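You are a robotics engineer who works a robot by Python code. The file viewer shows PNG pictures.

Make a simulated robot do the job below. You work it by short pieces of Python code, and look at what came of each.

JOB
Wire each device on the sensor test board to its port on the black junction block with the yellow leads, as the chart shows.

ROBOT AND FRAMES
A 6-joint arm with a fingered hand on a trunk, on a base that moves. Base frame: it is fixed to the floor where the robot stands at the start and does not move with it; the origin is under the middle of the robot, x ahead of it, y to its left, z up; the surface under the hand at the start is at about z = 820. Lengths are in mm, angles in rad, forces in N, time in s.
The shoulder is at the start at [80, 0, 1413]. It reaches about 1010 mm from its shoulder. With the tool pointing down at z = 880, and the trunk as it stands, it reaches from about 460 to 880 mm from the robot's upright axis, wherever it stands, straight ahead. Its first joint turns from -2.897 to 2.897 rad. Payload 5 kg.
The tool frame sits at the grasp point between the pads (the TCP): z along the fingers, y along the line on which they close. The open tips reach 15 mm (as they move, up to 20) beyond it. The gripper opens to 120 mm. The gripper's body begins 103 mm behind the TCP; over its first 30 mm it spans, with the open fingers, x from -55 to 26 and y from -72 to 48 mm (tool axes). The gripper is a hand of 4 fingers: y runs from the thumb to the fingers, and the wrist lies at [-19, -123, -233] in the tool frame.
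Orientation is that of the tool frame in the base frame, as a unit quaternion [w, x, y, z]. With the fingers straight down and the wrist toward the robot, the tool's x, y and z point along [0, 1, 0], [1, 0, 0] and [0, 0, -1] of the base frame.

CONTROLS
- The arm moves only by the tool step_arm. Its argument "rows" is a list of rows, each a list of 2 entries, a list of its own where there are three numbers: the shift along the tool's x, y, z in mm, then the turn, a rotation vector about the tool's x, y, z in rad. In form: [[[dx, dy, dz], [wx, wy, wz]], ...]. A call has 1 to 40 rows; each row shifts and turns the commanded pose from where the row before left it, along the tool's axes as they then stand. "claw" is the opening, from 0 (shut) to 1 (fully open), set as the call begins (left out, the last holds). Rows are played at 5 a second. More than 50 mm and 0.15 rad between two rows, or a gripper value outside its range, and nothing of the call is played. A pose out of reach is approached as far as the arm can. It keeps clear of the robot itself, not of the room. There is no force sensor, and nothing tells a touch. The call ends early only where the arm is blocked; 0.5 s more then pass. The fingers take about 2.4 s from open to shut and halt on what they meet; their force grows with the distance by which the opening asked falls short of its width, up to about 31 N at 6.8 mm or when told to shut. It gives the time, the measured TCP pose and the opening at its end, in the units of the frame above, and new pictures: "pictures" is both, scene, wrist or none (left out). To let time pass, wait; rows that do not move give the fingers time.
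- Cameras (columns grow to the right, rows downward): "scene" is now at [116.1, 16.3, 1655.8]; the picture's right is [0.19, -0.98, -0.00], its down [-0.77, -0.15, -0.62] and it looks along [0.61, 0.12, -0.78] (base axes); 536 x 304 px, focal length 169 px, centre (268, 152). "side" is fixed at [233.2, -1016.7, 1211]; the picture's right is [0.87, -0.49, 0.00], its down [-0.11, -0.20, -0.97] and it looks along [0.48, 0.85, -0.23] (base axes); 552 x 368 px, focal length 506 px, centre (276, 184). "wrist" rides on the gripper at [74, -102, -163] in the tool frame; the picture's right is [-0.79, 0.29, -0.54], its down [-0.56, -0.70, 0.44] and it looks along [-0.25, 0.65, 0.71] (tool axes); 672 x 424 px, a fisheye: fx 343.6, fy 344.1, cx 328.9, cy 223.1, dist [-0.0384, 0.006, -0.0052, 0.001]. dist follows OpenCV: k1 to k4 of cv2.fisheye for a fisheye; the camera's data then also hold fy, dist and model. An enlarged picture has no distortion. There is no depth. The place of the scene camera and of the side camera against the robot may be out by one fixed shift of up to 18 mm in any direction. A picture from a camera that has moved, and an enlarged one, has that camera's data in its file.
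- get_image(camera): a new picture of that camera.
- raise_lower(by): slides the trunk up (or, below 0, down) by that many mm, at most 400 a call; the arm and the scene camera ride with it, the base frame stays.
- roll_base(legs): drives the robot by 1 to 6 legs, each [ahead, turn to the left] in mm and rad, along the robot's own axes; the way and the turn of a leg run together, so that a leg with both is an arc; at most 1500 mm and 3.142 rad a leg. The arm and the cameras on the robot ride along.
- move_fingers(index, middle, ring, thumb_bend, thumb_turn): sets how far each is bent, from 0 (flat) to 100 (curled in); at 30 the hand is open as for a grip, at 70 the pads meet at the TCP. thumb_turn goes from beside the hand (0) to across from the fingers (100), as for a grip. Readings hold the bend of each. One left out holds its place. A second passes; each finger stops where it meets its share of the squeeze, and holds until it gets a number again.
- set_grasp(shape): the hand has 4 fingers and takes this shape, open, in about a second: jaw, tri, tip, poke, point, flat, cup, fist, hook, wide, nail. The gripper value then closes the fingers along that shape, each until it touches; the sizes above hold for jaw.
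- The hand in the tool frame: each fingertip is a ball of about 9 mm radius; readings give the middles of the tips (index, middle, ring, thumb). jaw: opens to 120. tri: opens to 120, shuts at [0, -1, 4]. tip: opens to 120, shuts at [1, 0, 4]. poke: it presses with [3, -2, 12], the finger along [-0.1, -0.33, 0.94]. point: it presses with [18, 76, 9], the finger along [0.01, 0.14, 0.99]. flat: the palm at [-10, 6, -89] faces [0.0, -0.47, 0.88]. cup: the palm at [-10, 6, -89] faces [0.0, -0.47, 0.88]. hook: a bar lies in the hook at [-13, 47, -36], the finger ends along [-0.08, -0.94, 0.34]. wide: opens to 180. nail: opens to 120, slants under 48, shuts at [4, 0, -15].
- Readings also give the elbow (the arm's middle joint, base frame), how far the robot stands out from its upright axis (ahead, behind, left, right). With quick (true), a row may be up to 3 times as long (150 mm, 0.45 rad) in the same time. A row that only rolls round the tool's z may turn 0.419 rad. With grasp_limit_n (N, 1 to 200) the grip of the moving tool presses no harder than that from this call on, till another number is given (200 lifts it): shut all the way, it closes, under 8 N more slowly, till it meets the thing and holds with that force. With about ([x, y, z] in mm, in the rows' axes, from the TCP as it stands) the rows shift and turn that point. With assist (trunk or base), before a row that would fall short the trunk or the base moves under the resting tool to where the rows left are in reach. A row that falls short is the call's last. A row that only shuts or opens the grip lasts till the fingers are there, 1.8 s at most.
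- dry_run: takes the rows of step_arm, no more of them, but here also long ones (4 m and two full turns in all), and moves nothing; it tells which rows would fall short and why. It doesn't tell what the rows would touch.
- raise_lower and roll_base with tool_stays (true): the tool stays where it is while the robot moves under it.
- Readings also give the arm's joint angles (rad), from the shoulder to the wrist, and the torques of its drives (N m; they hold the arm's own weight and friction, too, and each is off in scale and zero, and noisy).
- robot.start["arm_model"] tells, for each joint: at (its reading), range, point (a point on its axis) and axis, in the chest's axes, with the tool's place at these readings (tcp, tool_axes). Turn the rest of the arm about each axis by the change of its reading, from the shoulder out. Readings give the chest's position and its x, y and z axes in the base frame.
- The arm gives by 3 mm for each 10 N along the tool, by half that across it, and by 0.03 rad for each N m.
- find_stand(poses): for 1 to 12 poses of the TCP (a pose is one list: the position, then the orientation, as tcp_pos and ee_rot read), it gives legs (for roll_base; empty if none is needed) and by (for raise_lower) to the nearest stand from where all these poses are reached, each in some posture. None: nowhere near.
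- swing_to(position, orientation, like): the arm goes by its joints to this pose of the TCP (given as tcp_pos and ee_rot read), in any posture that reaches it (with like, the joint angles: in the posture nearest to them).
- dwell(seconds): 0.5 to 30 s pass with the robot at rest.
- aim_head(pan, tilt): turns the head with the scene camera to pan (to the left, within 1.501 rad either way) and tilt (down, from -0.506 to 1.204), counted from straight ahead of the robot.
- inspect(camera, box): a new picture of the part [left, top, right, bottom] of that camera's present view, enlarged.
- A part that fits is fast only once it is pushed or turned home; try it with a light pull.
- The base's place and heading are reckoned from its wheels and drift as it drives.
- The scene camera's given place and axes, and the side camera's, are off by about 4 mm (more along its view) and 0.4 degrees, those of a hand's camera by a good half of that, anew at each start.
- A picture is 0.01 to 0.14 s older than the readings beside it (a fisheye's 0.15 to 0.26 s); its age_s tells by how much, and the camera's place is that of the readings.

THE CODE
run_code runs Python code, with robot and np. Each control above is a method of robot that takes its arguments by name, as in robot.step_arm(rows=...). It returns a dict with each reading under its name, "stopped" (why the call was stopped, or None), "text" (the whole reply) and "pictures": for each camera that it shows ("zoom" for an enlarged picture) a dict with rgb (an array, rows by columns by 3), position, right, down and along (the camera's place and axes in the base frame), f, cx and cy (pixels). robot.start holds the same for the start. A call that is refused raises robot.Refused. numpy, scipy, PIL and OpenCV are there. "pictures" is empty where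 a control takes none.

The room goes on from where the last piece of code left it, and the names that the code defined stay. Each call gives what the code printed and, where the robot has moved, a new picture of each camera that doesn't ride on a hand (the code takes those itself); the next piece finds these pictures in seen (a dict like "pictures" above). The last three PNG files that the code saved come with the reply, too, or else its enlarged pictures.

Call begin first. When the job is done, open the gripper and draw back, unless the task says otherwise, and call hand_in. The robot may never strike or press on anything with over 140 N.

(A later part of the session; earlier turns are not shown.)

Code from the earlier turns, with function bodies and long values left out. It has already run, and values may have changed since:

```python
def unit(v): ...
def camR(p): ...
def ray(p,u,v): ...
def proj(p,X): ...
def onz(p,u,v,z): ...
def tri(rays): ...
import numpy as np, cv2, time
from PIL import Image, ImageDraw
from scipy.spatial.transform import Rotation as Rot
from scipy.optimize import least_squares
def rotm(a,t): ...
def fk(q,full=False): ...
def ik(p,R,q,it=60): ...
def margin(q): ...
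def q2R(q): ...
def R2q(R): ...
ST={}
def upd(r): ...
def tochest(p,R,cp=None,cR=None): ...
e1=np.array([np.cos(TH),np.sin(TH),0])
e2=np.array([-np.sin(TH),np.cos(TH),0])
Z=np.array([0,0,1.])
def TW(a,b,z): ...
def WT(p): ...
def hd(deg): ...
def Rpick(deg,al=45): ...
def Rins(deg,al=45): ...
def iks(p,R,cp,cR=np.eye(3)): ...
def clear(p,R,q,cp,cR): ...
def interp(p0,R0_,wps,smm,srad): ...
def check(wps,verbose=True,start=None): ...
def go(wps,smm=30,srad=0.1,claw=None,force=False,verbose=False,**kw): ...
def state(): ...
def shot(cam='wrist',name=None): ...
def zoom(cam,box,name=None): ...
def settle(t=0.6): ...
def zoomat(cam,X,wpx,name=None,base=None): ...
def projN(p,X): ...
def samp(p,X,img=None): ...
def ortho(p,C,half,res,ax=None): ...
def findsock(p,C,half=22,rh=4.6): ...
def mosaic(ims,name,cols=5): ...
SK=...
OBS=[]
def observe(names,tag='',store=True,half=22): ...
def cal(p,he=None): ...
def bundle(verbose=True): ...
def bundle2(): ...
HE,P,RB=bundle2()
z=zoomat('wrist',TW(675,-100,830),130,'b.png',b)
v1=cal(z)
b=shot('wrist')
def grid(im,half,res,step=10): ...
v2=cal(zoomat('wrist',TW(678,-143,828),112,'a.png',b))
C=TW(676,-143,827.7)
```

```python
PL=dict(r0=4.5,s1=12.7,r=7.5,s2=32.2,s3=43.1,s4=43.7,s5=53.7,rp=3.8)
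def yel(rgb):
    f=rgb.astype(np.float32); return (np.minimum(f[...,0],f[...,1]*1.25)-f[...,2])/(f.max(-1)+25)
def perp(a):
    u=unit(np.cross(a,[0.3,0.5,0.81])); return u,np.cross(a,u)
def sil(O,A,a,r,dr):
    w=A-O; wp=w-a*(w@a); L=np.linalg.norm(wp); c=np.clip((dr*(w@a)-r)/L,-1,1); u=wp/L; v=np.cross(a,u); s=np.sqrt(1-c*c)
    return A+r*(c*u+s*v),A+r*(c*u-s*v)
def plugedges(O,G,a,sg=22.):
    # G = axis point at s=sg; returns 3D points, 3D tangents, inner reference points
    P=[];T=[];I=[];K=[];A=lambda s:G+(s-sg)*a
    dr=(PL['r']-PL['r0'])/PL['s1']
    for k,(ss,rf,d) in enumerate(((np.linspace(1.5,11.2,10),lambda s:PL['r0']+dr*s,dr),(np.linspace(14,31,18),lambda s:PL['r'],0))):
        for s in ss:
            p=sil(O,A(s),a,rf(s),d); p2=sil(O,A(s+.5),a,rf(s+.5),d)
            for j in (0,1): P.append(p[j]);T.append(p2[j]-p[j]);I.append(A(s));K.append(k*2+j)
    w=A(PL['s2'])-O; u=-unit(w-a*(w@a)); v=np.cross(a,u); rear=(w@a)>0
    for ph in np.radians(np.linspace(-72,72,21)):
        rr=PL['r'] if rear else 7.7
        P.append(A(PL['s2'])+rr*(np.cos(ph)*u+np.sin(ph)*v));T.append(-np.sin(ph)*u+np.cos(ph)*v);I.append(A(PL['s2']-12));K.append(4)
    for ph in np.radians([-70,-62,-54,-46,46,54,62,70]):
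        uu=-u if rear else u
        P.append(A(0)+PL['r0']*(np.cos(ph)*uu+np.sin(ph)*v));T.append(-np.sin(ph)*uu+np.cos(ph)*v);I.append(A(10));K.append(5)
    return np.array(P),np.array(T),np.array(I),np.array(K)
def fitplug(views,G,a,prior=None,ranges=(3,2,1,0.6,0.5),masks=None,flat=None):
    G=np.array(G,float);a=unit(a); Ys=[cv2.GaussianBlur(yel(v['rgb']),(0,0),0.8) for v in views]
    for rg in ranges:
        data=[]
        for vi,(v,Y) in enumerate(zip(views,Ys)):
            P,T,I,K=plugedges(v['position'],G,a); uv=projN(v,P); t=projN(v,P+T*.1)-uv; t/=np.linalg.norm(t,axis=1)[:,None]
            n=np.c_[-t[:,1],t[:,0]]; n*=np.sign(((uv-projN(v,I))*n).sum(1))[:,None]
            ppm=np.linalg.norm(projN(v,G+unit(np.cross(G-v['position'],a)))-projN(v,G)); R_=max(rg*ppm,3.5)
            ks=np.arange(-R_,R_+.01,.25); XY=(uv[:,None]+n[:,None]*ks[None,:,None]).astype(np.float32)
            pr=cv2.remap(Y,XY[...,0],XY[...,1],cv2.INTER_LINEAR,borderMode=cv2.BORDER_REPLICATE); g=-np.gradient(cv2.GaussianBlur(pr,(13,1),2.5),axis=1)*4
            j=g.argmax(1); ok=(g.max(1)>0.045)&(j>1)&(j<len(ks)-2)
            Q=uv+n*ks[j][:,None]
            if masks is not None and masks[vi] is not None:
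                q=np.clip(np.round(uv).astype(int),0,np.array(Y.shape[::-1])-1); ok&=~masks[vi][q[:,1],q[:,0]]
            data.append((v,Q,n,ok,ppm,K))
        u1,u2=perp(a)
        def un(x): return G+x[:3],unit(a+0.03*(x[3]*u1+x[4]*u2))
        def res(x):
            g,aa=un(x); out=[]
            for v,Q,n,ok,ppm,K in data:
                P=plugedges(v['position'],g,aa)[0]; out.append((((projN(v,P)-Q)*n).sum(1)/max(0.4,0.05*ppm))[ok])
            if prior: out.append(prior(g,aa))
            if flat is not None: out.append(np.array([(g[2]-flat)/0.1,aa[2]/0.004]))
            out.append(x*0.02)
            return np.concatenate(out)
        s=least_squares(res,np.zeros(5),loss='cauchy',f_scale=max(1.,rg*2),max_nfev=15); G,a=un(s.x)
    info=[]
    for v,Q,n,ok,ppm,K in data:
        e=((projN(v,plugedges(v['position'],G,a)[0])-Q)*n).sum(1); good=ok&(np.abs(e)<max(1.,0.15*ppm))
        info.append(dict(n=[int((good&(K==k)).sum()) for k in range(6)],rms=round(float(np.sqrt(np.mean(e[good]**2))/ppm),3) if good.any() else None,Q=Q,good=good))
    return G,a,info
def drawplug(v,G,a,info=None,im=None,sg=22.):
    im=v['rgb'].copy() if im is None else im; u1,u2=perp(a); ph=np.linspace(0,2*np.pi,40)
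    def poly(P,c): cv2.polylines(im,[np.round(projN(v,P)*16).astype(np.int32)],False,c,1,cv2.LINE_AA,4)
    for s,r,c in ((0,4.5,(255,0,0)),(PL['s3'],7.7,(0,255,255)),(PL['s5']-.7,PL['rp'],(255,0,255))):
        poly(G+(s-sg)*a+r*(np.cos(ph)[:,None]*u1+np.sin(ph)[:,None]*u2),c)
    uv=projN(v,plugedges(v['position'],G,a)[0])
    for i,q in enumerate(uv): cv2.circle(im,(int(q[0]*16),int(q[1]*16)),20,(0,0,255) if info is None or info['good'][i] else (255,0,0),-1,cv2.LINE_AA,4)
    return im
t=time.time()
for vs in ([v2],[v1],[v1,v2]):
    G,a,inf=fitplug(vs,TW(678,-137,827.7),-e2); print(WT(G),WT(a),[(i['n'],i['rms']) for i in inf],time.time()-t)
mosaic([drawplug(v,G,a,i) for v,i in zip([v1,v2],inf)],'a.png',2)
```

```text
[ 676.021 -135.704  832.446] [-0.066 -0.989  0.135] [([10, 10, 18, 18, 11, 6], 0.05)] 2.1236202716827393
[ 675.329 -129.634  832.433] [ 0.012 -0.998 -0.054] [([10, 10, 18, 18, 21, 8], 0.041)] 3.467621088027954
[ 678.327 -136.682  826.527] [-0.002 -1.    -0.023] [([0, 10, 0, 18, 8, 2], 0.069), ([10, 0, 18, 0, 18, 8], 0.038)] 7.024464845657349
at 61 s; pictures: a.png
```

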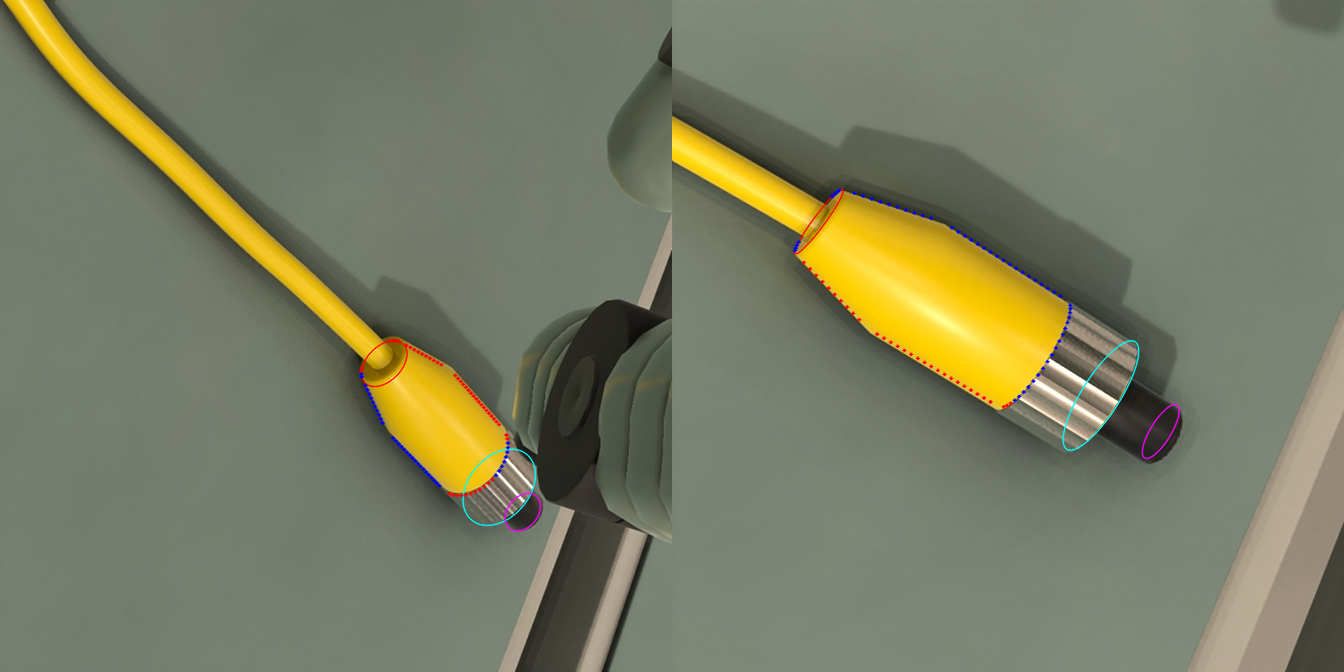

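```python
def yel(rgb):
    f=rgb.astype(np.float32); return (np.minimum(f[...,0],f[...,1]*1.25)-f[...,2])/190.
def silN(O,A,a,r,dr):
    w=A-O; wa=w@a; wp=w-wa[:,None]*a; L=np.linalg.norm(wp,axis=1); c=np.clip((dr*wa-r)/L,-1,1)[:,None]; u=wp/L[:,None]; v=np.cross(a,u); s=np.sqrt(1-c*c)
    return A+r[:,None]*(c*u+s*v),A+r[:,None]*(c*u-s*v)
def plugedges(O,G,a,sg=22.):
    P=[];T=[];I=[];K=[];A=lambda s:G+(np.atleast_1d(s)[:,None]-sg)*a
    dr=(PL['r']-PL['r0'])/PL['s1']
    for k,(ss,rf,d) in enumerate(((np.linspace(1.5,11.2,10),lambda s:PL['r0']+dr*s,dr),(np.linspace(14,31,18),lambda s:PL['r']+0*s,0))):
        p=silN(O,A(ss),a,rf(ss),d); p2=silN(O,A(ss+.5),a,rf(ss+.5),d)
        for j in (0,1): P.append(p[j]);T.append(p2[j]-p[j]);I.append(A(ss));K+=[k*2+j]*len(ss)
    w=A(PL['s2'])[0]-O; u=-unit(w-a*(w@a)); v=np.cross(a,u); rear=(w@a)>0
    ph=np.radians(np.linspace(-72,72,21))[:,None]; rr=PL['r'] if rear else 7.7
    P.append(A(PL['s2'])+rr*(np.cos(ph)*u+np.sin(ph)*v));T.append(-np.sin(ph)*u+np.cos(ph)*v);I.append(A(np.full(21,PL['s2']-12)));K+=[4]*21
    ph=np.radians([-70,-62,-54,-46,46,54,62,70])[:,None]; uu=-u if rear else u
    P.append(A(0.)+PL['r0']*(np.cos(ph)*uu+np.sin(ph)*v));T.append(-np.sin(ph)*uu+np.cos(ph)*v);I.append(A(np.full(8,10.)));K+=[5]*8
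    return np.concatenate(P),np.concatenate(T),np.concatenate(I),np.array(K)
for vs in ([v2],[v1]):
    for pr in (None,lambda g,a:np.array([a[2]/0.002])):
        G,a,inf=fitplug(vs,TW(678,-137,827.7),-e2,prior=pr); print(WT(G),WT(a),[(i['n'],i['rms']) for i in inf])
for zz in (826,828,830):
    print(zz,[WT(fitplug([v],TW(678,-137,zz),-e2,flat=zz)[0]) for v in (v1,v2)])
```

```text
[ 678.403 -136.963  825.747] [-0.02  -1.     0.017] [([10, 10, 18, 0, 21, 8], 0.033)]
[ 678.358 -136.973  825.516] [-0.022 -1.     0.   ] [([10, 10, 6, 18, 21, 8], 0.051)]
[ 678.296 -135.483  827.293] [-0.007 -1.    -0.021] [([10, 10, 18, 18, 21, 8], 0.046)]
[ 678.35 -135.59  827.2 ] [-0.008 -1.    -0.019] [([10, 10, 18, 18, 21, 8], 0.047)]
826 [array([ 678.982, -136.893,  826.074]), array([ 678.315, -136.943,  825.659])]
828 [array([ 677.933, -134.736,  827.933]), array([ 678.355, -136.974,  825.521])]
830 [array([ 678.308, -135.513,  827.268]), array([ 678.355, -136.973,  825.522])]
at 61 s; pictures: none, as the robot has not moved
```

```python
import inspect as _i
def fitplug(views,G,a,prior=None,ranges=(3,2,1,0.6,0.5),masks=None,flat=None):
    G=np.array(G,float);a=unit(a); Ys=[cv2.GaussianBlur(yel(v['rgb']),(0,0),0.8) for v in views]
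    for rg in ranges:
        data=[]
        for vi,(v,Y) in enumerate(zip(views,Ys)):
            P,T,I,K=plugedges(v['position'],G,a); uv=projN(v,P); t=projN(v,P+T*.1)-uv; t/=np.linalg.norm(t,axis=1)[:,None]
            n=np.c_[-t[:,1],t[:,0]]; n*=np.sign(((uv-projN(v,I))*n).sum(1))[:,None]
            ppm=np.linalg.norm(projN(v,G+unit(np.cross(G-v['position'],a)))-projN(v,G)); R_=max(rg*ppm,3.5)
            ks=np.arange(-R_,R_+.01,.25); XY=(uv[:,None]+n[:,None]*ks[None,:,None]).astype(np.float32)
            pr=cv2.remap(Y,XY[...,0],XY[...,1],cv2.INTER_LINEAR,borderMode=cv2.BORDER_REPLICATE); g=-np.gradient(cv2.GaussianBlur(pr,(13,1),2.5),axis=1)*4
            j=g.argmax(1); ok=(g.max(1)>0.035)&(j>1)&(j<len(ks)-2)
            Q=uv+n*ks[j][:,None]
            if masks is not None and masks[vi] is not None:
                for qq in (uv,Q):
                    q=np.clip(np.round(qq).astype(int),0,np.array(Y.shape[::-1])-1); ok&=~masks[vi][q[:,1],q[:,0]]
            data.append((v,Q,n,ok,ppm,K))
        u1,u2=perp(a); fs=max(1.2,rg*3)
        def un(x): return G+x[:3],unit(a+0.03*(x[3]*u1+x[4]*u2))
        def res(x):
            g,aa=un(x); out=[]
            for v,Q,n,ok,ppm,K in data:
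                P=plugedges(v['position'],g,aa)[0]; e=(((projN(v,P)-Q)*n).sum(1)/max(0.4,0.06*ppm))[ok]
                out.append(np.sign(e)*fs*np.sqrt(np.log1p((e/fs)**2)))
            if prior: out.append(prior(g,aa))
            if flat is not None: out.append(np.array([(g[2]-flat)/0.3,aa[2]/0.004]))
            out.append(x*0.02)
            return np.concatenate(out)
        s=least_squares(res,np.zeros(5),max_nfev=20); G,a=un(s.x)
    info=[]
    for v,Q,n,ok,ppm,K in data:
        e=((projN(v,plugedges(v['position'],G,a)[0])-Q)*n).sum(1); good=ok&(np.abs(e)<max(1.,0.15*ppm))
        info.append(dict(n=[int((good&(K==k)).sum()) for k in range(6)],rms=round(float(np.sqrt(np.mean(e[good]**2))/ppm),3) if good.any() else None,Q=Q,good=good))
    return G,a,info
g0=np.array([0.95,-0.8,3.7]); yp=unit([1.9,33.5,2.2])
def gframe(al=45):
    a=np.array([-np.cos(np.radians(al)),0,np.sin(np.radians(al))]); a=unit(a-yp*(a@yp)); return np.array([a,yp,np.cross(a,yp)]).T
def pickpose(G,a,al=45,zc=828.7,roll=0.):
    d=unit([a[0],a[1],0]); Fw=np.array([d,np.cross(Z,d),Z]).T
    R=Rot.from_rotvec(d*np.radians(roll)).as_matrix()@Fw@gframe(al).T
    return np.array([G[0],G[1],zc])-R@g0,R
def rel(dw,w=(0,0,0),n=1,hold=0,**kw):
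    R=ST['R']; rows=[]; d=np.array(dw,float)/n; wv=np.array(w,float)/n
    for i in range(n):
        rows.append([(R.T@d).tolist(),(R.T@wv).tolist()]); R=Rot.from_rotvec(wv).as_matrix()@R
    rows+=[[[0,0,0],[0,0,0]]]*hold
    r=upd(robot.step_arm(rows=rows,**kw))
    if r['stopped']: print('STOPPED',r['stopped'])
    return r
def claw(c,n=4,**kw): return rel([0,0,0],hold=n-1,claw=c,**kw)
G,a,inf=fitplug([v2],TW(678,-137,827),-e2,flat=827); print(WT(G),WT(a))
p,R=pickpose(G,a); print(R-Rpick(-90))
go([(p+60*Z,R),(p+25*Z,R)],claw=0.28,verbose=True); settle(); state()
b=shot('wrist','a.png'); v=cal(zoomat('wrist',G,100,None,b))
G2,a2,inf=fitplug([v],G,a,flat=827); print(WT(G2),WT(a2),inf[0]['n'],inf[0]['rms'])
Image.fromarray(drawplug(v,G2,a2,inf[0])).save('b.png')
SIDE=shot('side'); zoomat('side',G+20*Z,92,'c.png',SIDE);
```

```text
[ 678.173 -136.801  826.199] [-0.02  -1.     0.004]
[[ 0.069 -0.007  0.05 ]
 [-0.016 -0.013 -0.012]
 [ 0.003  0.086  0.003]]
check: err 0.000 jump 0.14 |q6|min 0.60 margin [2.15 1.09 0.82 2.41 0.81 2.2 ] q [ 0.42 -0.06  1.63 -0.45 -0.6  -0.43] {'table': (23, 'thb')}
t 64.0 TCP(table) [ 678.9 -134.5  856.8] open 34.6 q [ 0.424 -0.056  1.627 -0.452 -0.609 -0.431] chest z 1472.0 tips [1.0, 25.7, 5.1] [-0.2, -26.2, 2.9]
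[ 678.815 -135.401  827.528] [-0.006 -1.    -0.006] [10, 0, 18, 18, 21, 8] 0.039
at 64 s; pictures: scene, side, a.png, b.png, c.png
```

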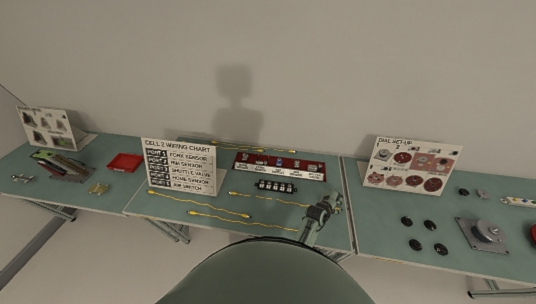

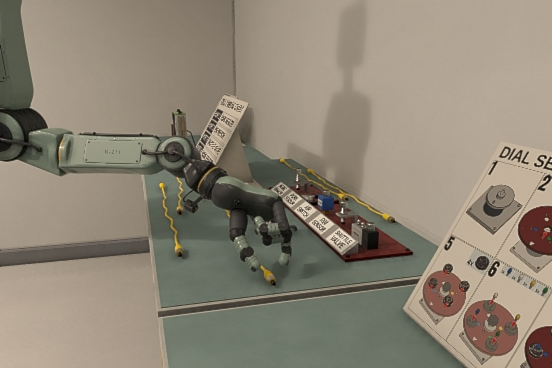

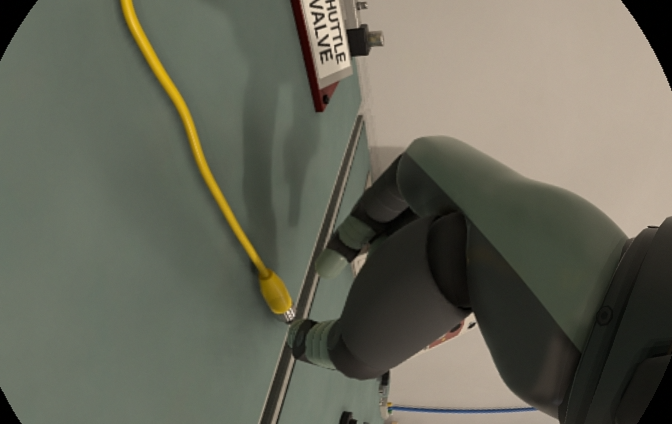

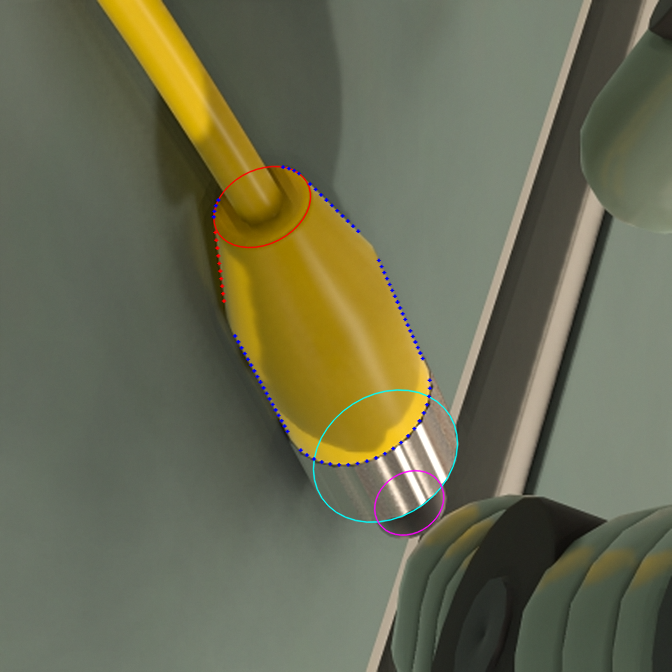

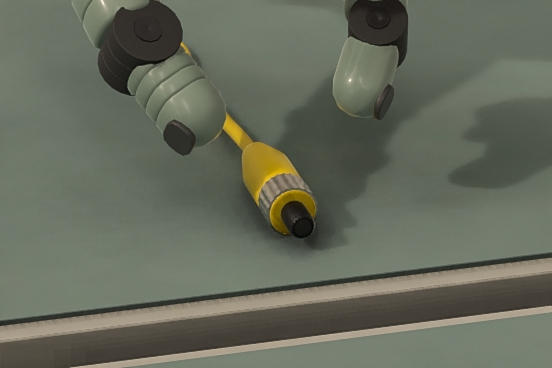

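```python
p,R=pickpose(G2,a2); d=p-ST['p']; print(WT(d))
rel(d,n=4); settle(); state(); print('pinch',WT(ST['p']+ST['R']@g0))
b=shot('wrist'); v=cal(zoomat('wrist',G2,100,None,b))
G3,a3,inf=fitplug([v],G2,a2,flat=827); print(WT(G3),WT(a3),inf[0]['n'],inf[0]['rms'])
im=drawplug(v,G3,a3,inf[0])
for k in (0,3):
    X=ST['p']+ST['R']@np.array(ST['fingertips'][k]); u=proj(v,X); cv2.circle(im,(int(u[0]),int(u[1])),int(9*v['f']/np.linalg.norm(X-v['position'])),(255,255,255),1)
Image.fromarray(im).save('b.png')
zoomat('side',G+5*Z,92,'c.png',SIDE);
```

```text
[  0.429   1.086 -24.755]
t 65.8 TCP(table) [ 678.3 -134.   834.8] open 34.9 q [ 0.419 -0.045  1.55  -0.51  -0.553 -0.365] chest z 1472.0 tips [1.0, 25.7, 5.1] [-1.2, -27.0, 4.0]
pinch [ 677.694 -135.921  831.468]
[ 678.04  -137.529  827.287] [-0.004 -1.    -0.004] [10, 0, 18, 2, 21, 8] 0.028
at 66 s; pictures: scene, side, b.png, c.png
```

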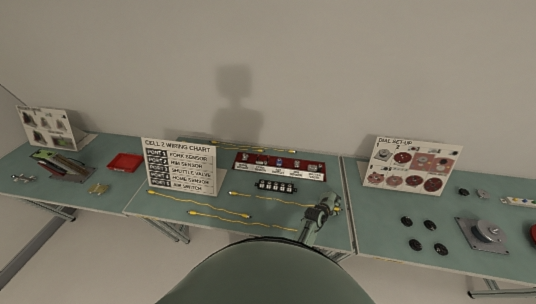

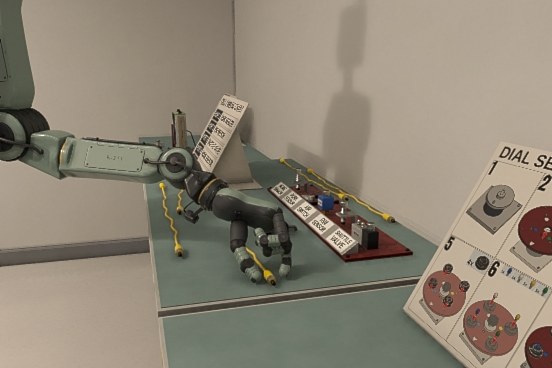

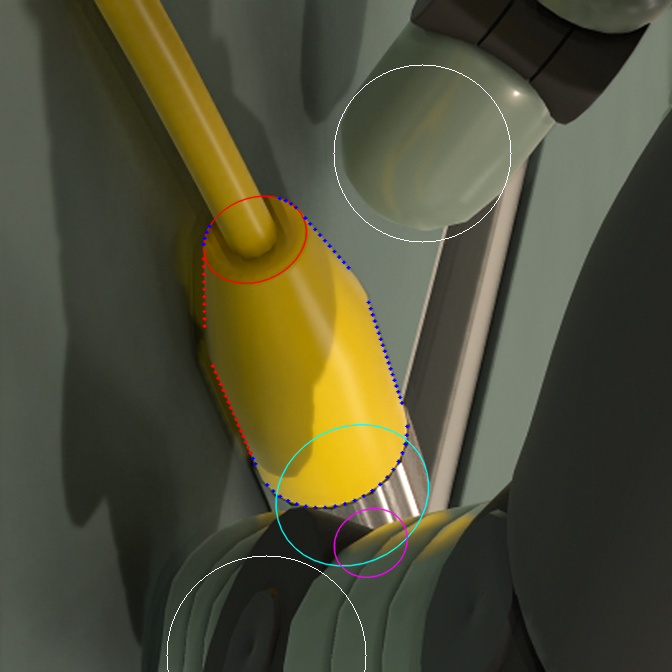

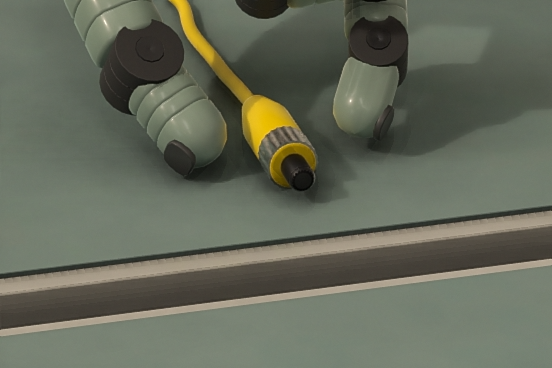

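```python
def tipsW(): return [WT(ST['p']+ST['R']@np.array(ST['fingertips'][k])) for k in (0,3)]
print(tipsW())
rel(-0.7*e2+0.3*Z,w=-e2*np.radians(-3.0),n=2); settle(); print(tipsW()); state()
```

```text
[array([ 704.174, -137.267,  832.56 ]), array([ 651.45 , -137.265,  830.695])]
[array([ 704.697, -138.916,  832.046]), array([ 652.678, -136.615,  832.736])]
t 67.2 TCP(table) [ 678.9 -135.6  835.5] open 34.5 q [ 0.412 -0.03   1.55  -0.496 -0.609 -0.405] chest z 1472.0 tips [1.0, 25.7, 5.1] [0.3, -26.3, 2.4]
at 67 s; pictures: scene, side
```

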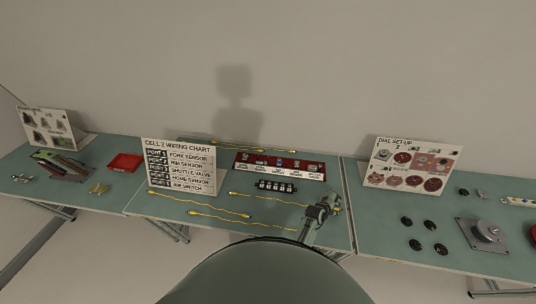

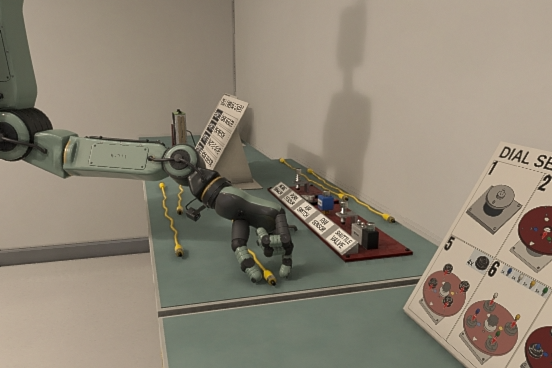

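```python
for i in range(4):
    rel(-1*Z); settle(0.5); print(np.round(tipsW(),1).tolist(),ST['fingertips'][0],ST['fingertips'][3],ST['joint torques'],ST['q'])
zoomat('side',G+5*Z,92,'c.png',SIDE); zoom('side',[170,160,330,270],'a.png');
```

```text
[[704.8, -138.2, 831.6], [652.2, -137.4, 830.9]] [1.0, 25.7, 5.1] [0.3, -26.9, 4.5] [1.42, 9.66, 1.19, 7.12, -0.08, 0.54, 0.29] [ 0.41  -0.03   1.55  -0.501 -0.607 -0.4  ]
[[705.2, -137.6, 830.2], [652.7, -137.4, 831.3]] [1.0, 25.7, 5.1] [-1.4, -26.7, 3.7] [0.93, 8.97, 0.7, 6.69, 0.11, 0.4, 0.17] [ 0.41  -0.028  1.545 -0.504 -0.607 -0.396]
[[705.4, -137.1, 830.3], [652.7, -135.9, 830.0]] [1.0, 25.7, 5.1] [0.4, -27.0, 4.1] [1.0, 8.76, 1.07, 6.64, 0.17, 0.21, 0.27] [ 0.407 -0.028  1.545 -0.508 -0.609 -0.394]
[[705.6, -136.6, 830.9], [652.8, -136.6, 831.7]] [1.0, 25.7, 5.1] [-1.3, -27.0, 4.2] [0.15, 7.41, 0.76, 5.41, 0.27, 0.04, 0.37] [ 0.407 -0.024  1.541 -0.51  -0.609 -0.393]
at 71 s; pictures: scene, side, c.png, a.png
```

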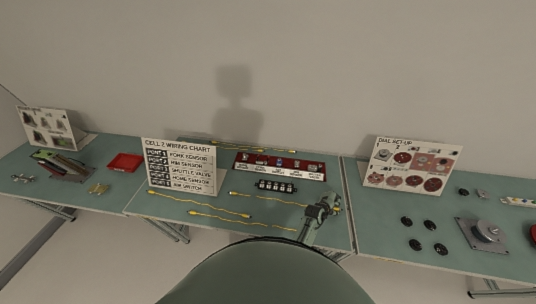

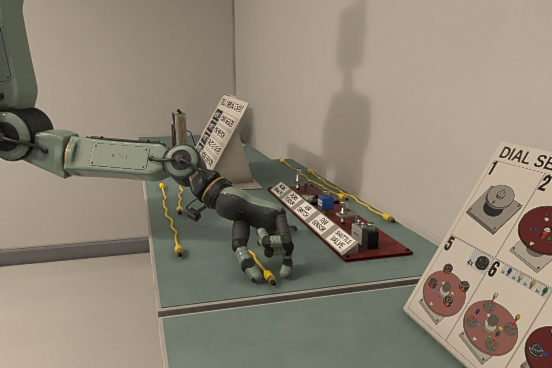

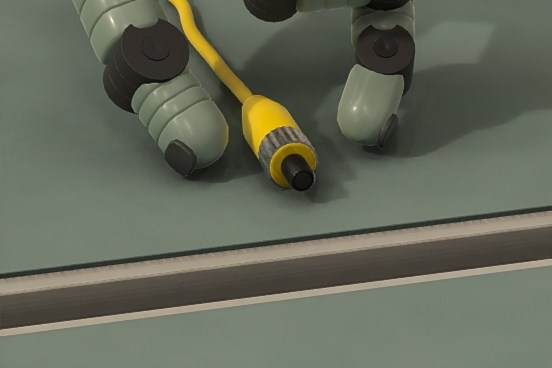

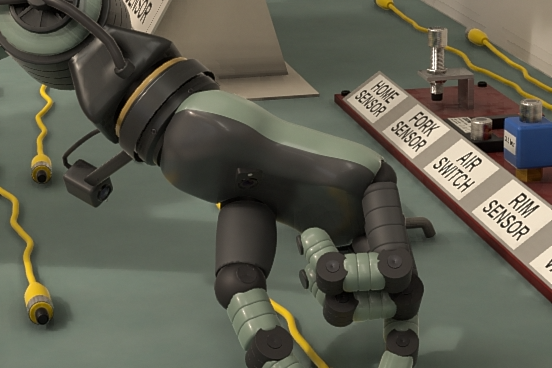

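```python
rel(3.0*Z); settle(0.5); print(np.round(tipsW(),1).tolist(),ST['fingertips'][0],ST['fingertips'][3],ST['joint torques'])
r=claw(0.0,n=8); settle(0.5); print(r['text']); print(np.round(tipsW(),1).tolist())
za=zoomat('side',G+5*Z,92,None,SIDE)
rel(30*Z,n=6); settle(0.5); state()
zb=zoomat('side',G+25*Z,92,None,SIDE); mosaic([za['rgb'],zb['rgb']],'a.png',2)
b=shot('wrist'); v=cal(zoomat('wrist',ST['p']+ST['R']@g0,100,'b.png',b))
```

```text
[[705.4, -138.6, 832.1], [652.5, -137.5, 831.8]] [1.0, 25.7, 5.1] [0.3, -27.2, 3.9] [-0.36, 8.47, 1.21, 7.66, 0.02, 0.4, 0.35]
time_s: 74.7
tcp_pos: [634.3, -280.9, 834.2]
ee_rot: [0.252, 0.729, 0.566, -0.291]
opening: 6.3
shape: tip
bend: [68.0, 99.0, 100.0, 65.0, 100.0]
fingertips: [[1.4, 9.3, 4.9], [-11.3, -5.6, -65.6], [-33.3, -6.7, -73.7], [-0.7, -15.3, 3.4]]
joint angles: [0.414, -0.03, 0.0, 1.546, -0.501, -0.597, -0.396]
joint torques: [0.83, 8.18, 0.89, 7.56, -0.06, 0.1, 0.0]
elbow: [275.2, 102.5, 1064.4]
joints allow a turn about the tool's z of: [0.0, -2.793]
trunk travel left (down, up): [-752.0, 88.0]
robot x, y, heading: [176.3, 136.9, -0.236]
stands out: [592.0, 296.0, 338.0, 338.0]
chest position: [175.0, 136.0, 1472.7]
chest axes: [[0.9728, -0.2317, 0.0001], [0.2317, 0.9728, -0.0001], [0.0, 0.0002, 1.0]]
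head pan, tilt: [0.15, 0.85]
[[689.7, -138.4, 830.1], [665.0, -138.5, 831.7]]
t 77.4 TCP(table) [ 678.  -135.2  861.9] open 0.2 q [ 0.414 -0.042  1.644 -0.445 -0.681 -0.466] chest z 1472.5 tips [2.8, 3.9, 4.5] [-1.0, -7.8, 3.0]
at 78 s; pictures: scene, side, a.png, b.png
```

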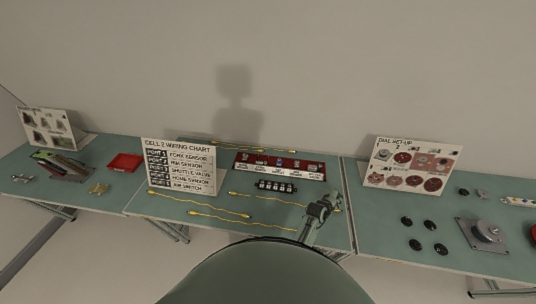

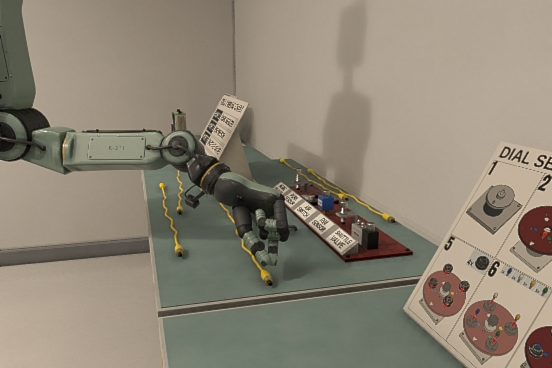

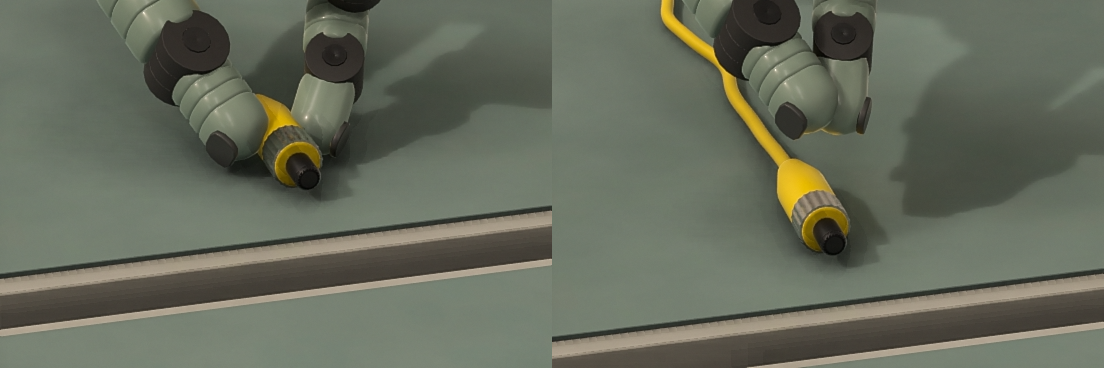

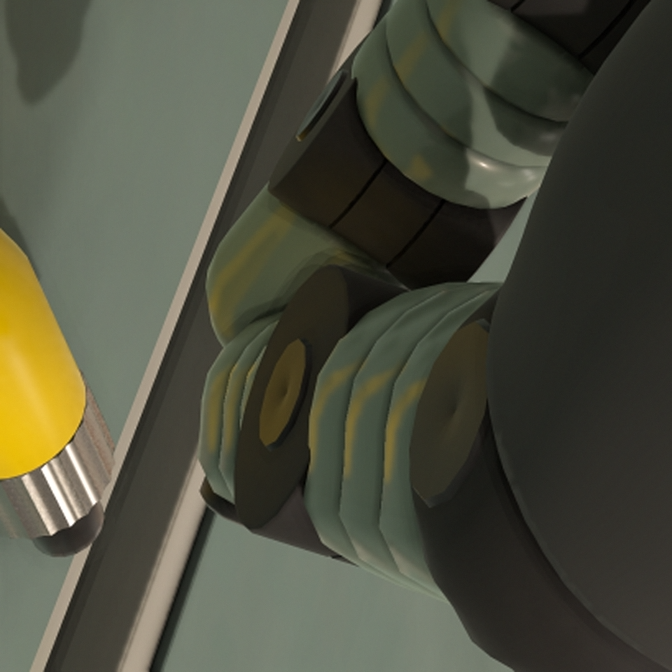

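```python
rel(25*Z,n=2,claw=0.28); settle(1.0)
def findplugs(v,zc=827.5,lo=(500,-250),hi=(1090,1000),res=1.0,show=None):
    C=TW((lo[0]+hi[0])/2,(lo[1]+hi[1])/2,zc); hx=(hi[1]-lo[1])/2; hy=(hi[0]-lo[0])/2
    im=ortho(v,C,(hx,hy),res); return im
b=cal(shot('wrist','a.png'))
Image.fromarray(grid(ortho(b,TW(670,-130,827.5),(80,50),0.2),(80,50),0.2)).save('b.png')
r=upd(robot.set_grasp(shape='nail')); print(r['text'])
for c in (0.45,0.35,0.3,0.25,0.2,0.15,0.1):
    claw(c,n=5); print(c,ST['opening'],ST['bend'],ST['fingertips'])
    if c in (0.25,0.1): globals()['zn%d'%int(c*100)]=zoomat('side',ST['p']+15*Z,92,None,SIDE)
mosaic([zn25['rgb'],zn10['rgb']],'c.png',2)
```

```text
time_s: 80.8
tcp_pos: [633.1, -279.3, 886.9]
ee_rot: [0.25, 0.729, 0.567, -0.292]
opening: 111.4
shape: nail
bend: [31.0, 93.0, 95.0, 34.0, 98.0]
fingertips: [[0.4, 65.8, 3.3], [-10.8, -4.1, -54.4], [-32.1, -8.1, -64.5], [-0.2, -68.4, 3.7]]
joint angles: [0.412, -0.044, 0.0, 1.717, -0.41, -0.747, -0.511]
joint torques: [-0.23, 11.67, 0.68, 10.1, -0.34, 1.88, -0.04]
elbow: [268.7, 101.7, 1063.7]
trunk travel left (down, up): [-752.0, 88.0]
robot x, y, heading: [176.3, 136.9, -0.236]
stands out: [620.0, 296.0, 338.0, 338.0]
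chest position: [174.7, 134.9, 1472.5]
chest axes: [[0.9728, -0.2318, 0.0], [0.2318, 0.9728, 0.0], [0.0, 0.0, 1.0]]
head pan, tilt: [0.15, 0.85]
0.45 53.5 [58.0, 93.0, 95.0, 41.0, 100.0] [[1.8, 35.4, -10.1], [-10.8, -4.1, -54.4], [-32.1, -8.1, -64.5], [1.4, -37.0, -12.1]]
0.35 41.7 [67.0, 93.0, 95.0, 47.0, 100.0] [[2.4, 30.5, -14.6], [-10.7, -4.3, -55.6], [-32.1, -8.1, -64.5], [1.6, -30.9, -16.5]]
0.3 36.5 [70.0, 93.0, 95.0, 48.0, 100.0] [[3.3, 27.2, -14.7], [-10.9, -3.5, -56.6], [-32.1, -8.1, -64.5], [2.6, -27.4, -15.6]]
0.25 29.8 [71.0, 93.0, 95.0, 48.0, 100.0] [[3.8, 24.0, -13.8], [-10.9, -3.5, -56.6], [-32.1, -8.1, -64.5], [3.2, -25.3, -17.1]]
0.2 23.6 [72.0, 93.0, 95.0, 48.0, 100.0] [[4.0, 22.0, -14.6], [-10.9, -3.9, -55.0], [-32.1, -8.1, -64.5], [2.7, -22.6, -15.1]]
0.15 16.4 [72.0, 93.0, 95.0, 48.0, 100.0] [[4.9, 19.0, -13.9], [-11.0, -4.7, -56.0], [-32.1, -8.1, -64.5], [1.7, -18.5, -17.5]]
0.1 12.0 [73.0, 93.0, 95.0, 48.0, 100.0] [[3.6, 15.9, -15.5], [-10.6, -3.9, -57.0], [-32.9, -8.2, -66.4], [2.6, -16.5, -17.1]]
at 93 s; pictures: scene, side, a.png, b.png, c.png
```

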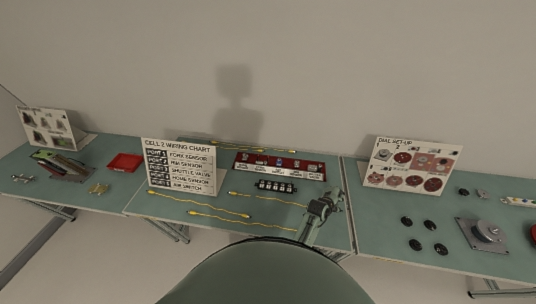

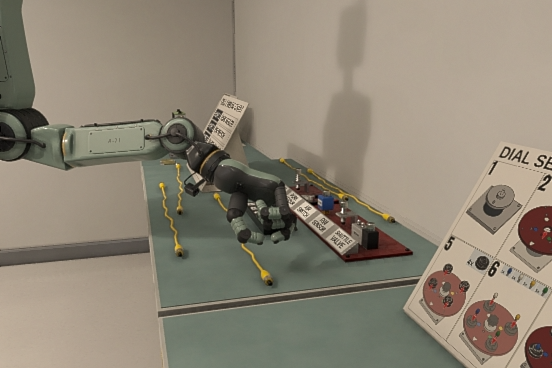

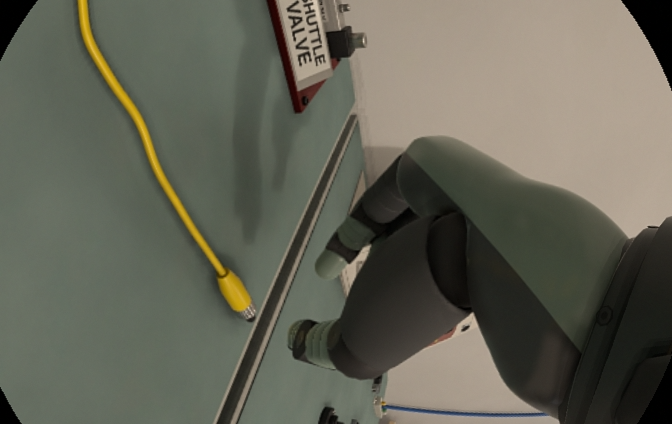

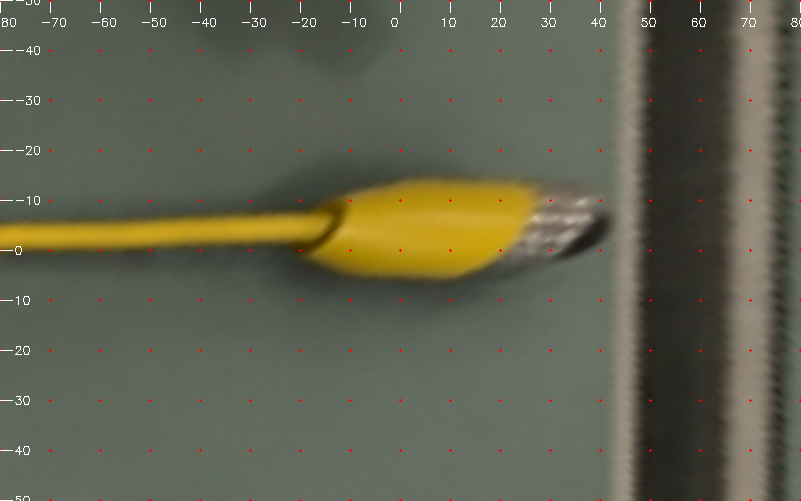

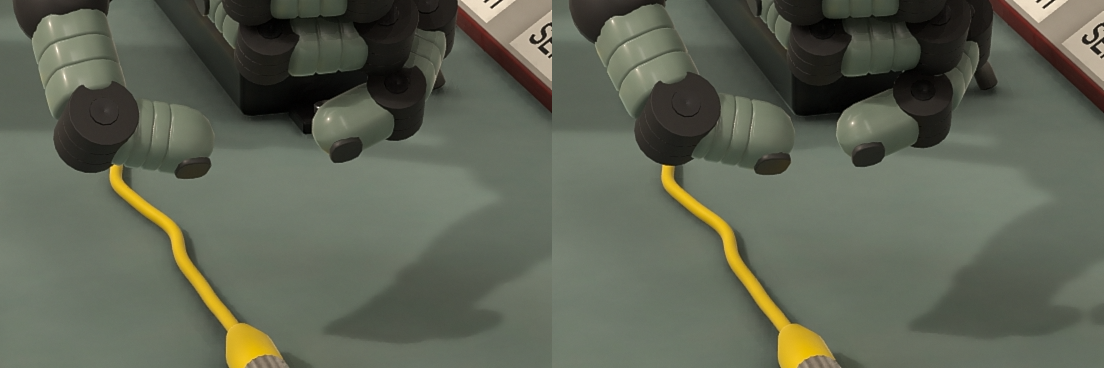

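```python
r=upd(robot.set_grasp(shape='tip')); claw(0.26,n=10); settle(0.5); state()
def locate(G,a,w=100,name=None,flat=827.3):
    b=shot('wrist'); v=cal(zoomat('wrist',G,w,None,cal(b)))
    G,a,inf=fitplug([v],G,a,flat=flat,ranges=(4,3,2,1,0.6,0.5)); print('plug',np.round(WT(G),1),'dir %.1f'%np.degrees(np.arctan2(a@e2,a@e1)),inf[0]['n'],inf[0]['rms'])
    im=drawplug(v,G,a,inf[0])
    if name: Image.fromarray(im).save(name)
    return G,a,im,inf[0]
G,a,_,_=locate(TW(674.5,-136,827.5),-e2)
def ROLL(): return -4.0
p,R=pickpose(G,a,zc=829.5,roll=ROLL())
go((p+18*Z,R)); settle(); G,a,im,_=locate(G,a)
p,R=pickpose(G,a,zc=829.0,roll=ROLL()); rel(p-ST['p'],n=4); settle(); print(np.round(tipsW(),1).tolist(),ST['joint torques'])
za=zoomat('side',G+5*Z,92,None,SIDE)
claw(0.0,n=12,grasp_limit_n=6); settle(0.5); state(); print(np.round(tipsW(),1).tolist(),ST['joint torques'])
zb=zoomat('side',G+5*Z,92,None,SIDE); mosaic([za['rgb'],zb['rgb']],'a.png',2)
```

```text
t 98.2 TCP(table) [ 678.8 -134.5  886.9] open 30.1 q [ 0.412 -0.044  1.717 -0.41  -0.747 -0.511] chest z 1472.5 tips [1.7, 24.0, 4.8] [-0.4, -25.7, 2.9]
plug [ 674.2 -136.5  827.3] dir -91.5 [10, 10, 18, 18, 21, 8] 0.036
plug [ 672.2 -135.5  827.2] dir -91.4 [10, 10, 18, 18, 21, 8] 0.036
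[[697.2, -137.6, 830.2], [647.6, -138.0, 832.1]] [-0.28, 10.21, 0.95, 8.56, -0.3, 0.92, 0.07]
t 104.6 TCP(table) [ 674.2 -134.4  834.7] open 6.6 q [ 0.419 -0.035  1.564 -0.476 -0.623 -0.428] chest z 1473.2 tips [2.4, 14.0, 5.4] [-0.1, -15.2, 3.2]
[[688.3, -136.7, 829.5], [659.1, -136.4, 832.2]] [0.09, 8.76, 0.51, 7.51, -0.11, 0.49, 0.1]
at 105 s; pictures: scene, side, a.png
```

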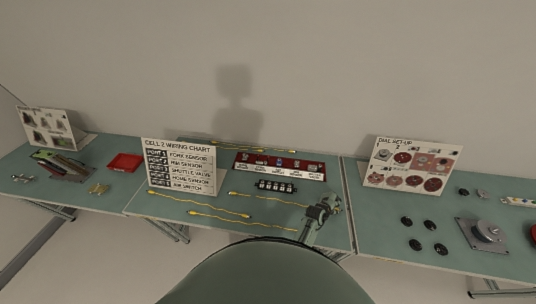

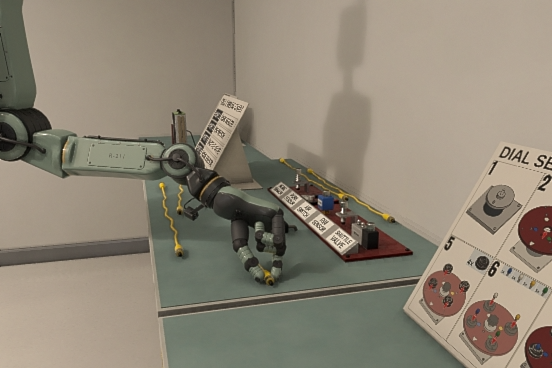

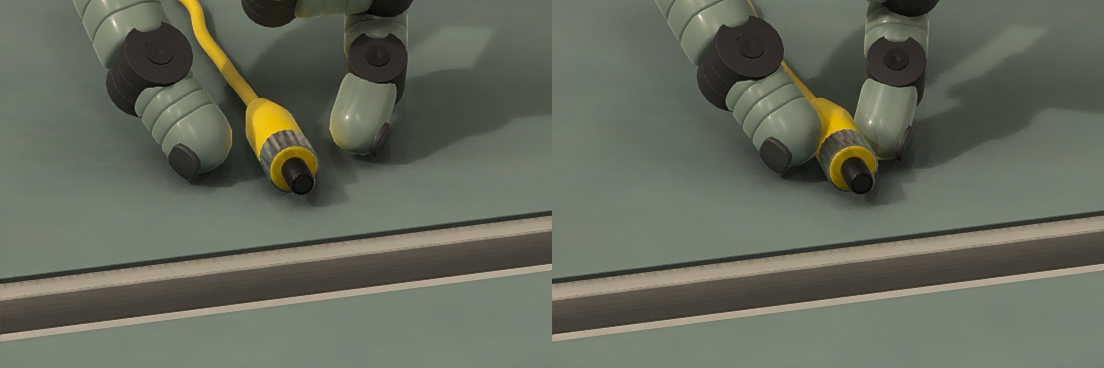

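```python
ims=[]
for dz in (4,4,8,14):
    rel(dz*Z,n=2); settle(0.5); print(ST['opening'],ST['fingertips'][0],ST['fingertips'][3],np.round(tipsW(),1).tolist()); ims.append(zoomat('side',G+15*Z,92,None,SIDE)['rgb'])
mosaic(ims,'a.png',2)
b=shot('wrist'); v=cal(zoomat('wrist',ST['p']+ST['R']@g0,100,'b.png',cal(b)))
```

```text
7.5 [1.3, 12.5, 6.6] [0.6, -16.2, 4.4] [[685.7, -139.7, 832.5], [657.0, -138.2, 834.1]]
7.5 [1.3, 12.5, 6.6] [0.6, -16.2, 4.4] [[685.1, -139.3, 834.6], [656.4, -137.7, 836.2]]
7.5 [2.2, 12.5, 5.0] [0.6, -16.2, 4.4] [[685.7, -137.3, 844.7], [657.0, -137.5, 845.8]]
7.5 [2.2, 12.5, 5.0] [0.6, -16.2, 4.4] [[685.5, -137.7, 858.2], [656.8, -138.0, 859.3]]
at 110 s; pictures: scene, side, a.png, b.png
```

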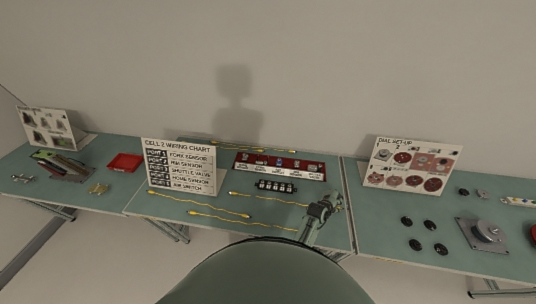

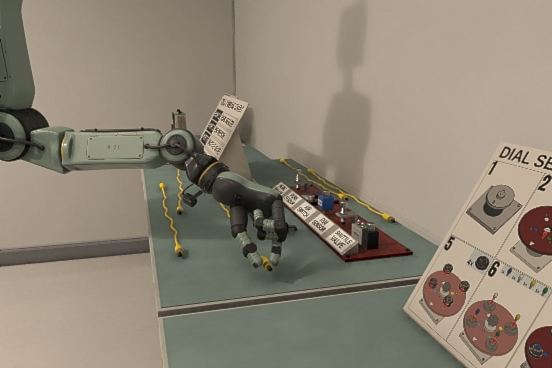

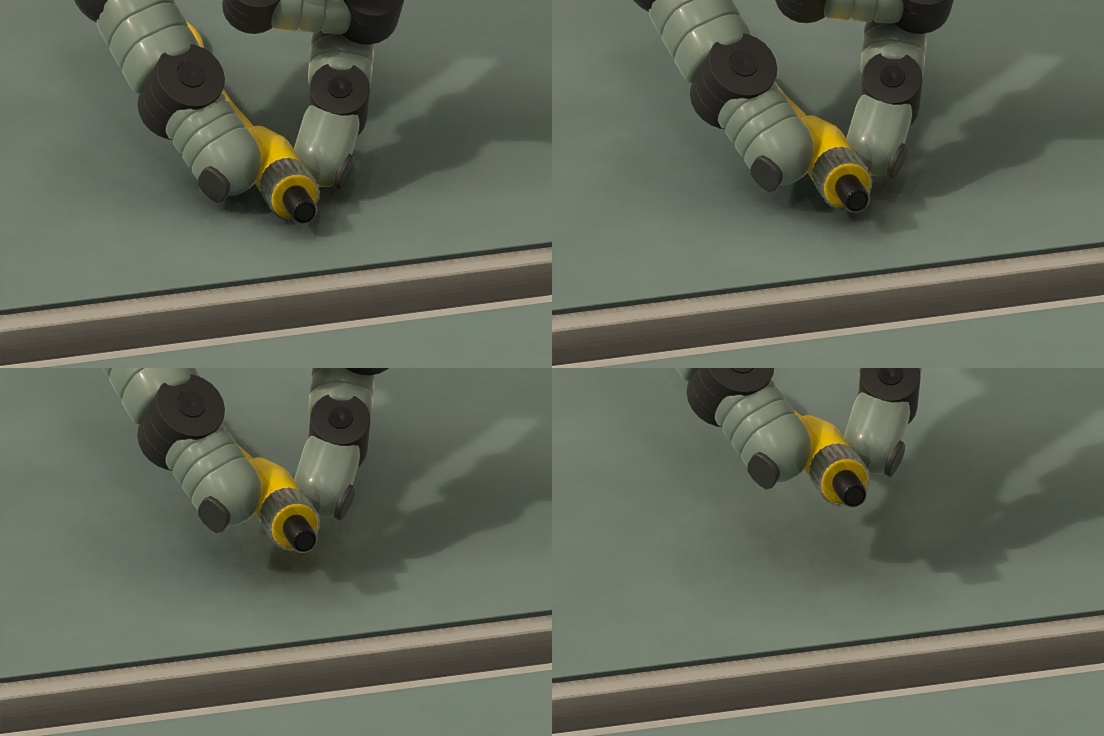

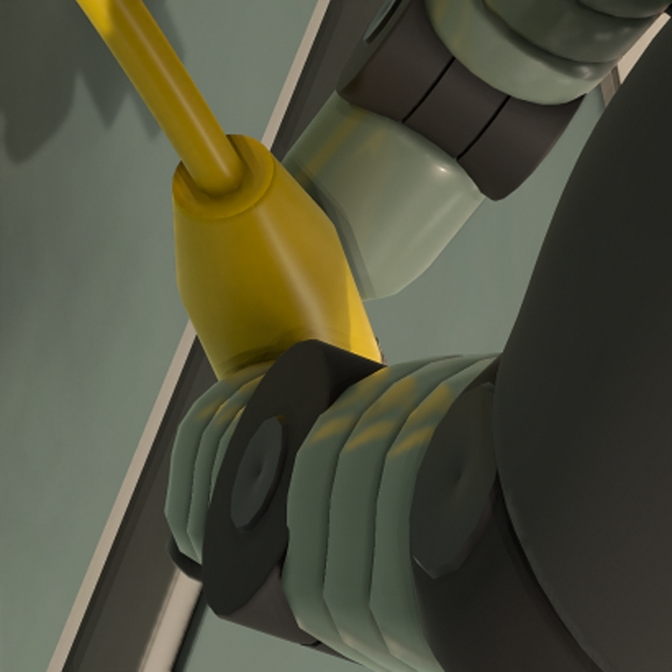

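```python
# fixed wrist zoom for the held plug; camera-in-tool transform from nominal data
bb=shot('wrist'); u0,v0=proj(cal(bb),ST['p']+ST['R']@g0); WBOX=[u0-50,v0-31.5,u0+50,v0+31.5]; print(WBOX)
TPOLY=np.array([(200,368),(262,344),(310,322),(392,344),(500,335),(672,335),(672,672),(130,672),(145,430)])
def totool(v):
    q=dict(v); R=v['tR']; q['position']=R.T@(v['position']-v['tp'])
    for k in ('right','down','along'): q[k]=R.T@v[k]
    return q
vt=totool(cal(zoom('wrist',WBOX))); print(vt['position'],vt['right'],vt['down'],vt['along'],vt['f'],vt['cx'],vt['cy'])
WT0={k:vt[k] for k in ('position','right','down','along')}
TM=np.zeros((672,672),np.uint8); cv2.fillPoly(TM,[TPOLY],1); TM=TM>0
IH=dict(G=g0.copy(),a=gframe()[:,0])
def handview():
    v=zoom('wrist',WBOX); v.update(WT0); return v
def inhand(name=None,init=None,ranges=(4,3,2,1,0.6,0.5)):
    v=handview(); G,a=init or (IH['G'],IH['a'])
    mid=0.5*(np.array(ST['fingertips'][0])+np.array(ST['fingertips'][3]))
    pr=lambda g,a:np.array([((g-mid)@yp-0.7)/1.5,(a@yp)/0.05])
    G,a,inf=fitplug([v],G,a,prior=pr,masks=[TM],ranges=ranges); F=gframe()
    al=np.degrees(np.arctan2(a[2],-a[0]))
    print('inhand G',np.round(G,2),'rel mid (along,y,up)',np.round(F.T@(G-mid),1),'alpha %.1f yaw %.1f'%(al,np.degrees(np.arcsin(a@yp))),inf[0]['n'],inf[0]['rms'],'open',ST['opening'])
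    IH.update(G=G,a=a,v=v); im=drawplug(v,G,a,inf[0])
    if name: Image.fromarray(im).save(name)
    return im
i1=inhand(); settle(5); i2=inhand(); mosaic([i1,i2],'a.png',2)
```

```text
[np.float64(267.59851647845494), np.float64(267.4571138607762), np.float64(367.59851647845494), np.float64(330.4571138607762)]
[  73.147 -101.133 -166.041] [-0.789  0.284 -0.544] [-0.559 -0.699  0.446] [-0.253  0.656  0.71 ] 2202.2 413.1 -168.4
inhand G [ 0.44 -1.73 14.58] rel mid (along,y,up) [ 7.7  0.7 -6.3] alpha 58.5 yaw -0.7 [10, 0, 0, 1, 0, 4] 0.022 open 7.5
inhand G [ 6.49 -2.47  4.85] rel mid (along,y,up) [-3.7 -0.8 -3.5] alpha 46.3 yaw 3.1 [10, 0, 14, 8, 0, 2] 0.035 open 5.3
at 115 s; pictures: scene, side, a.png
```

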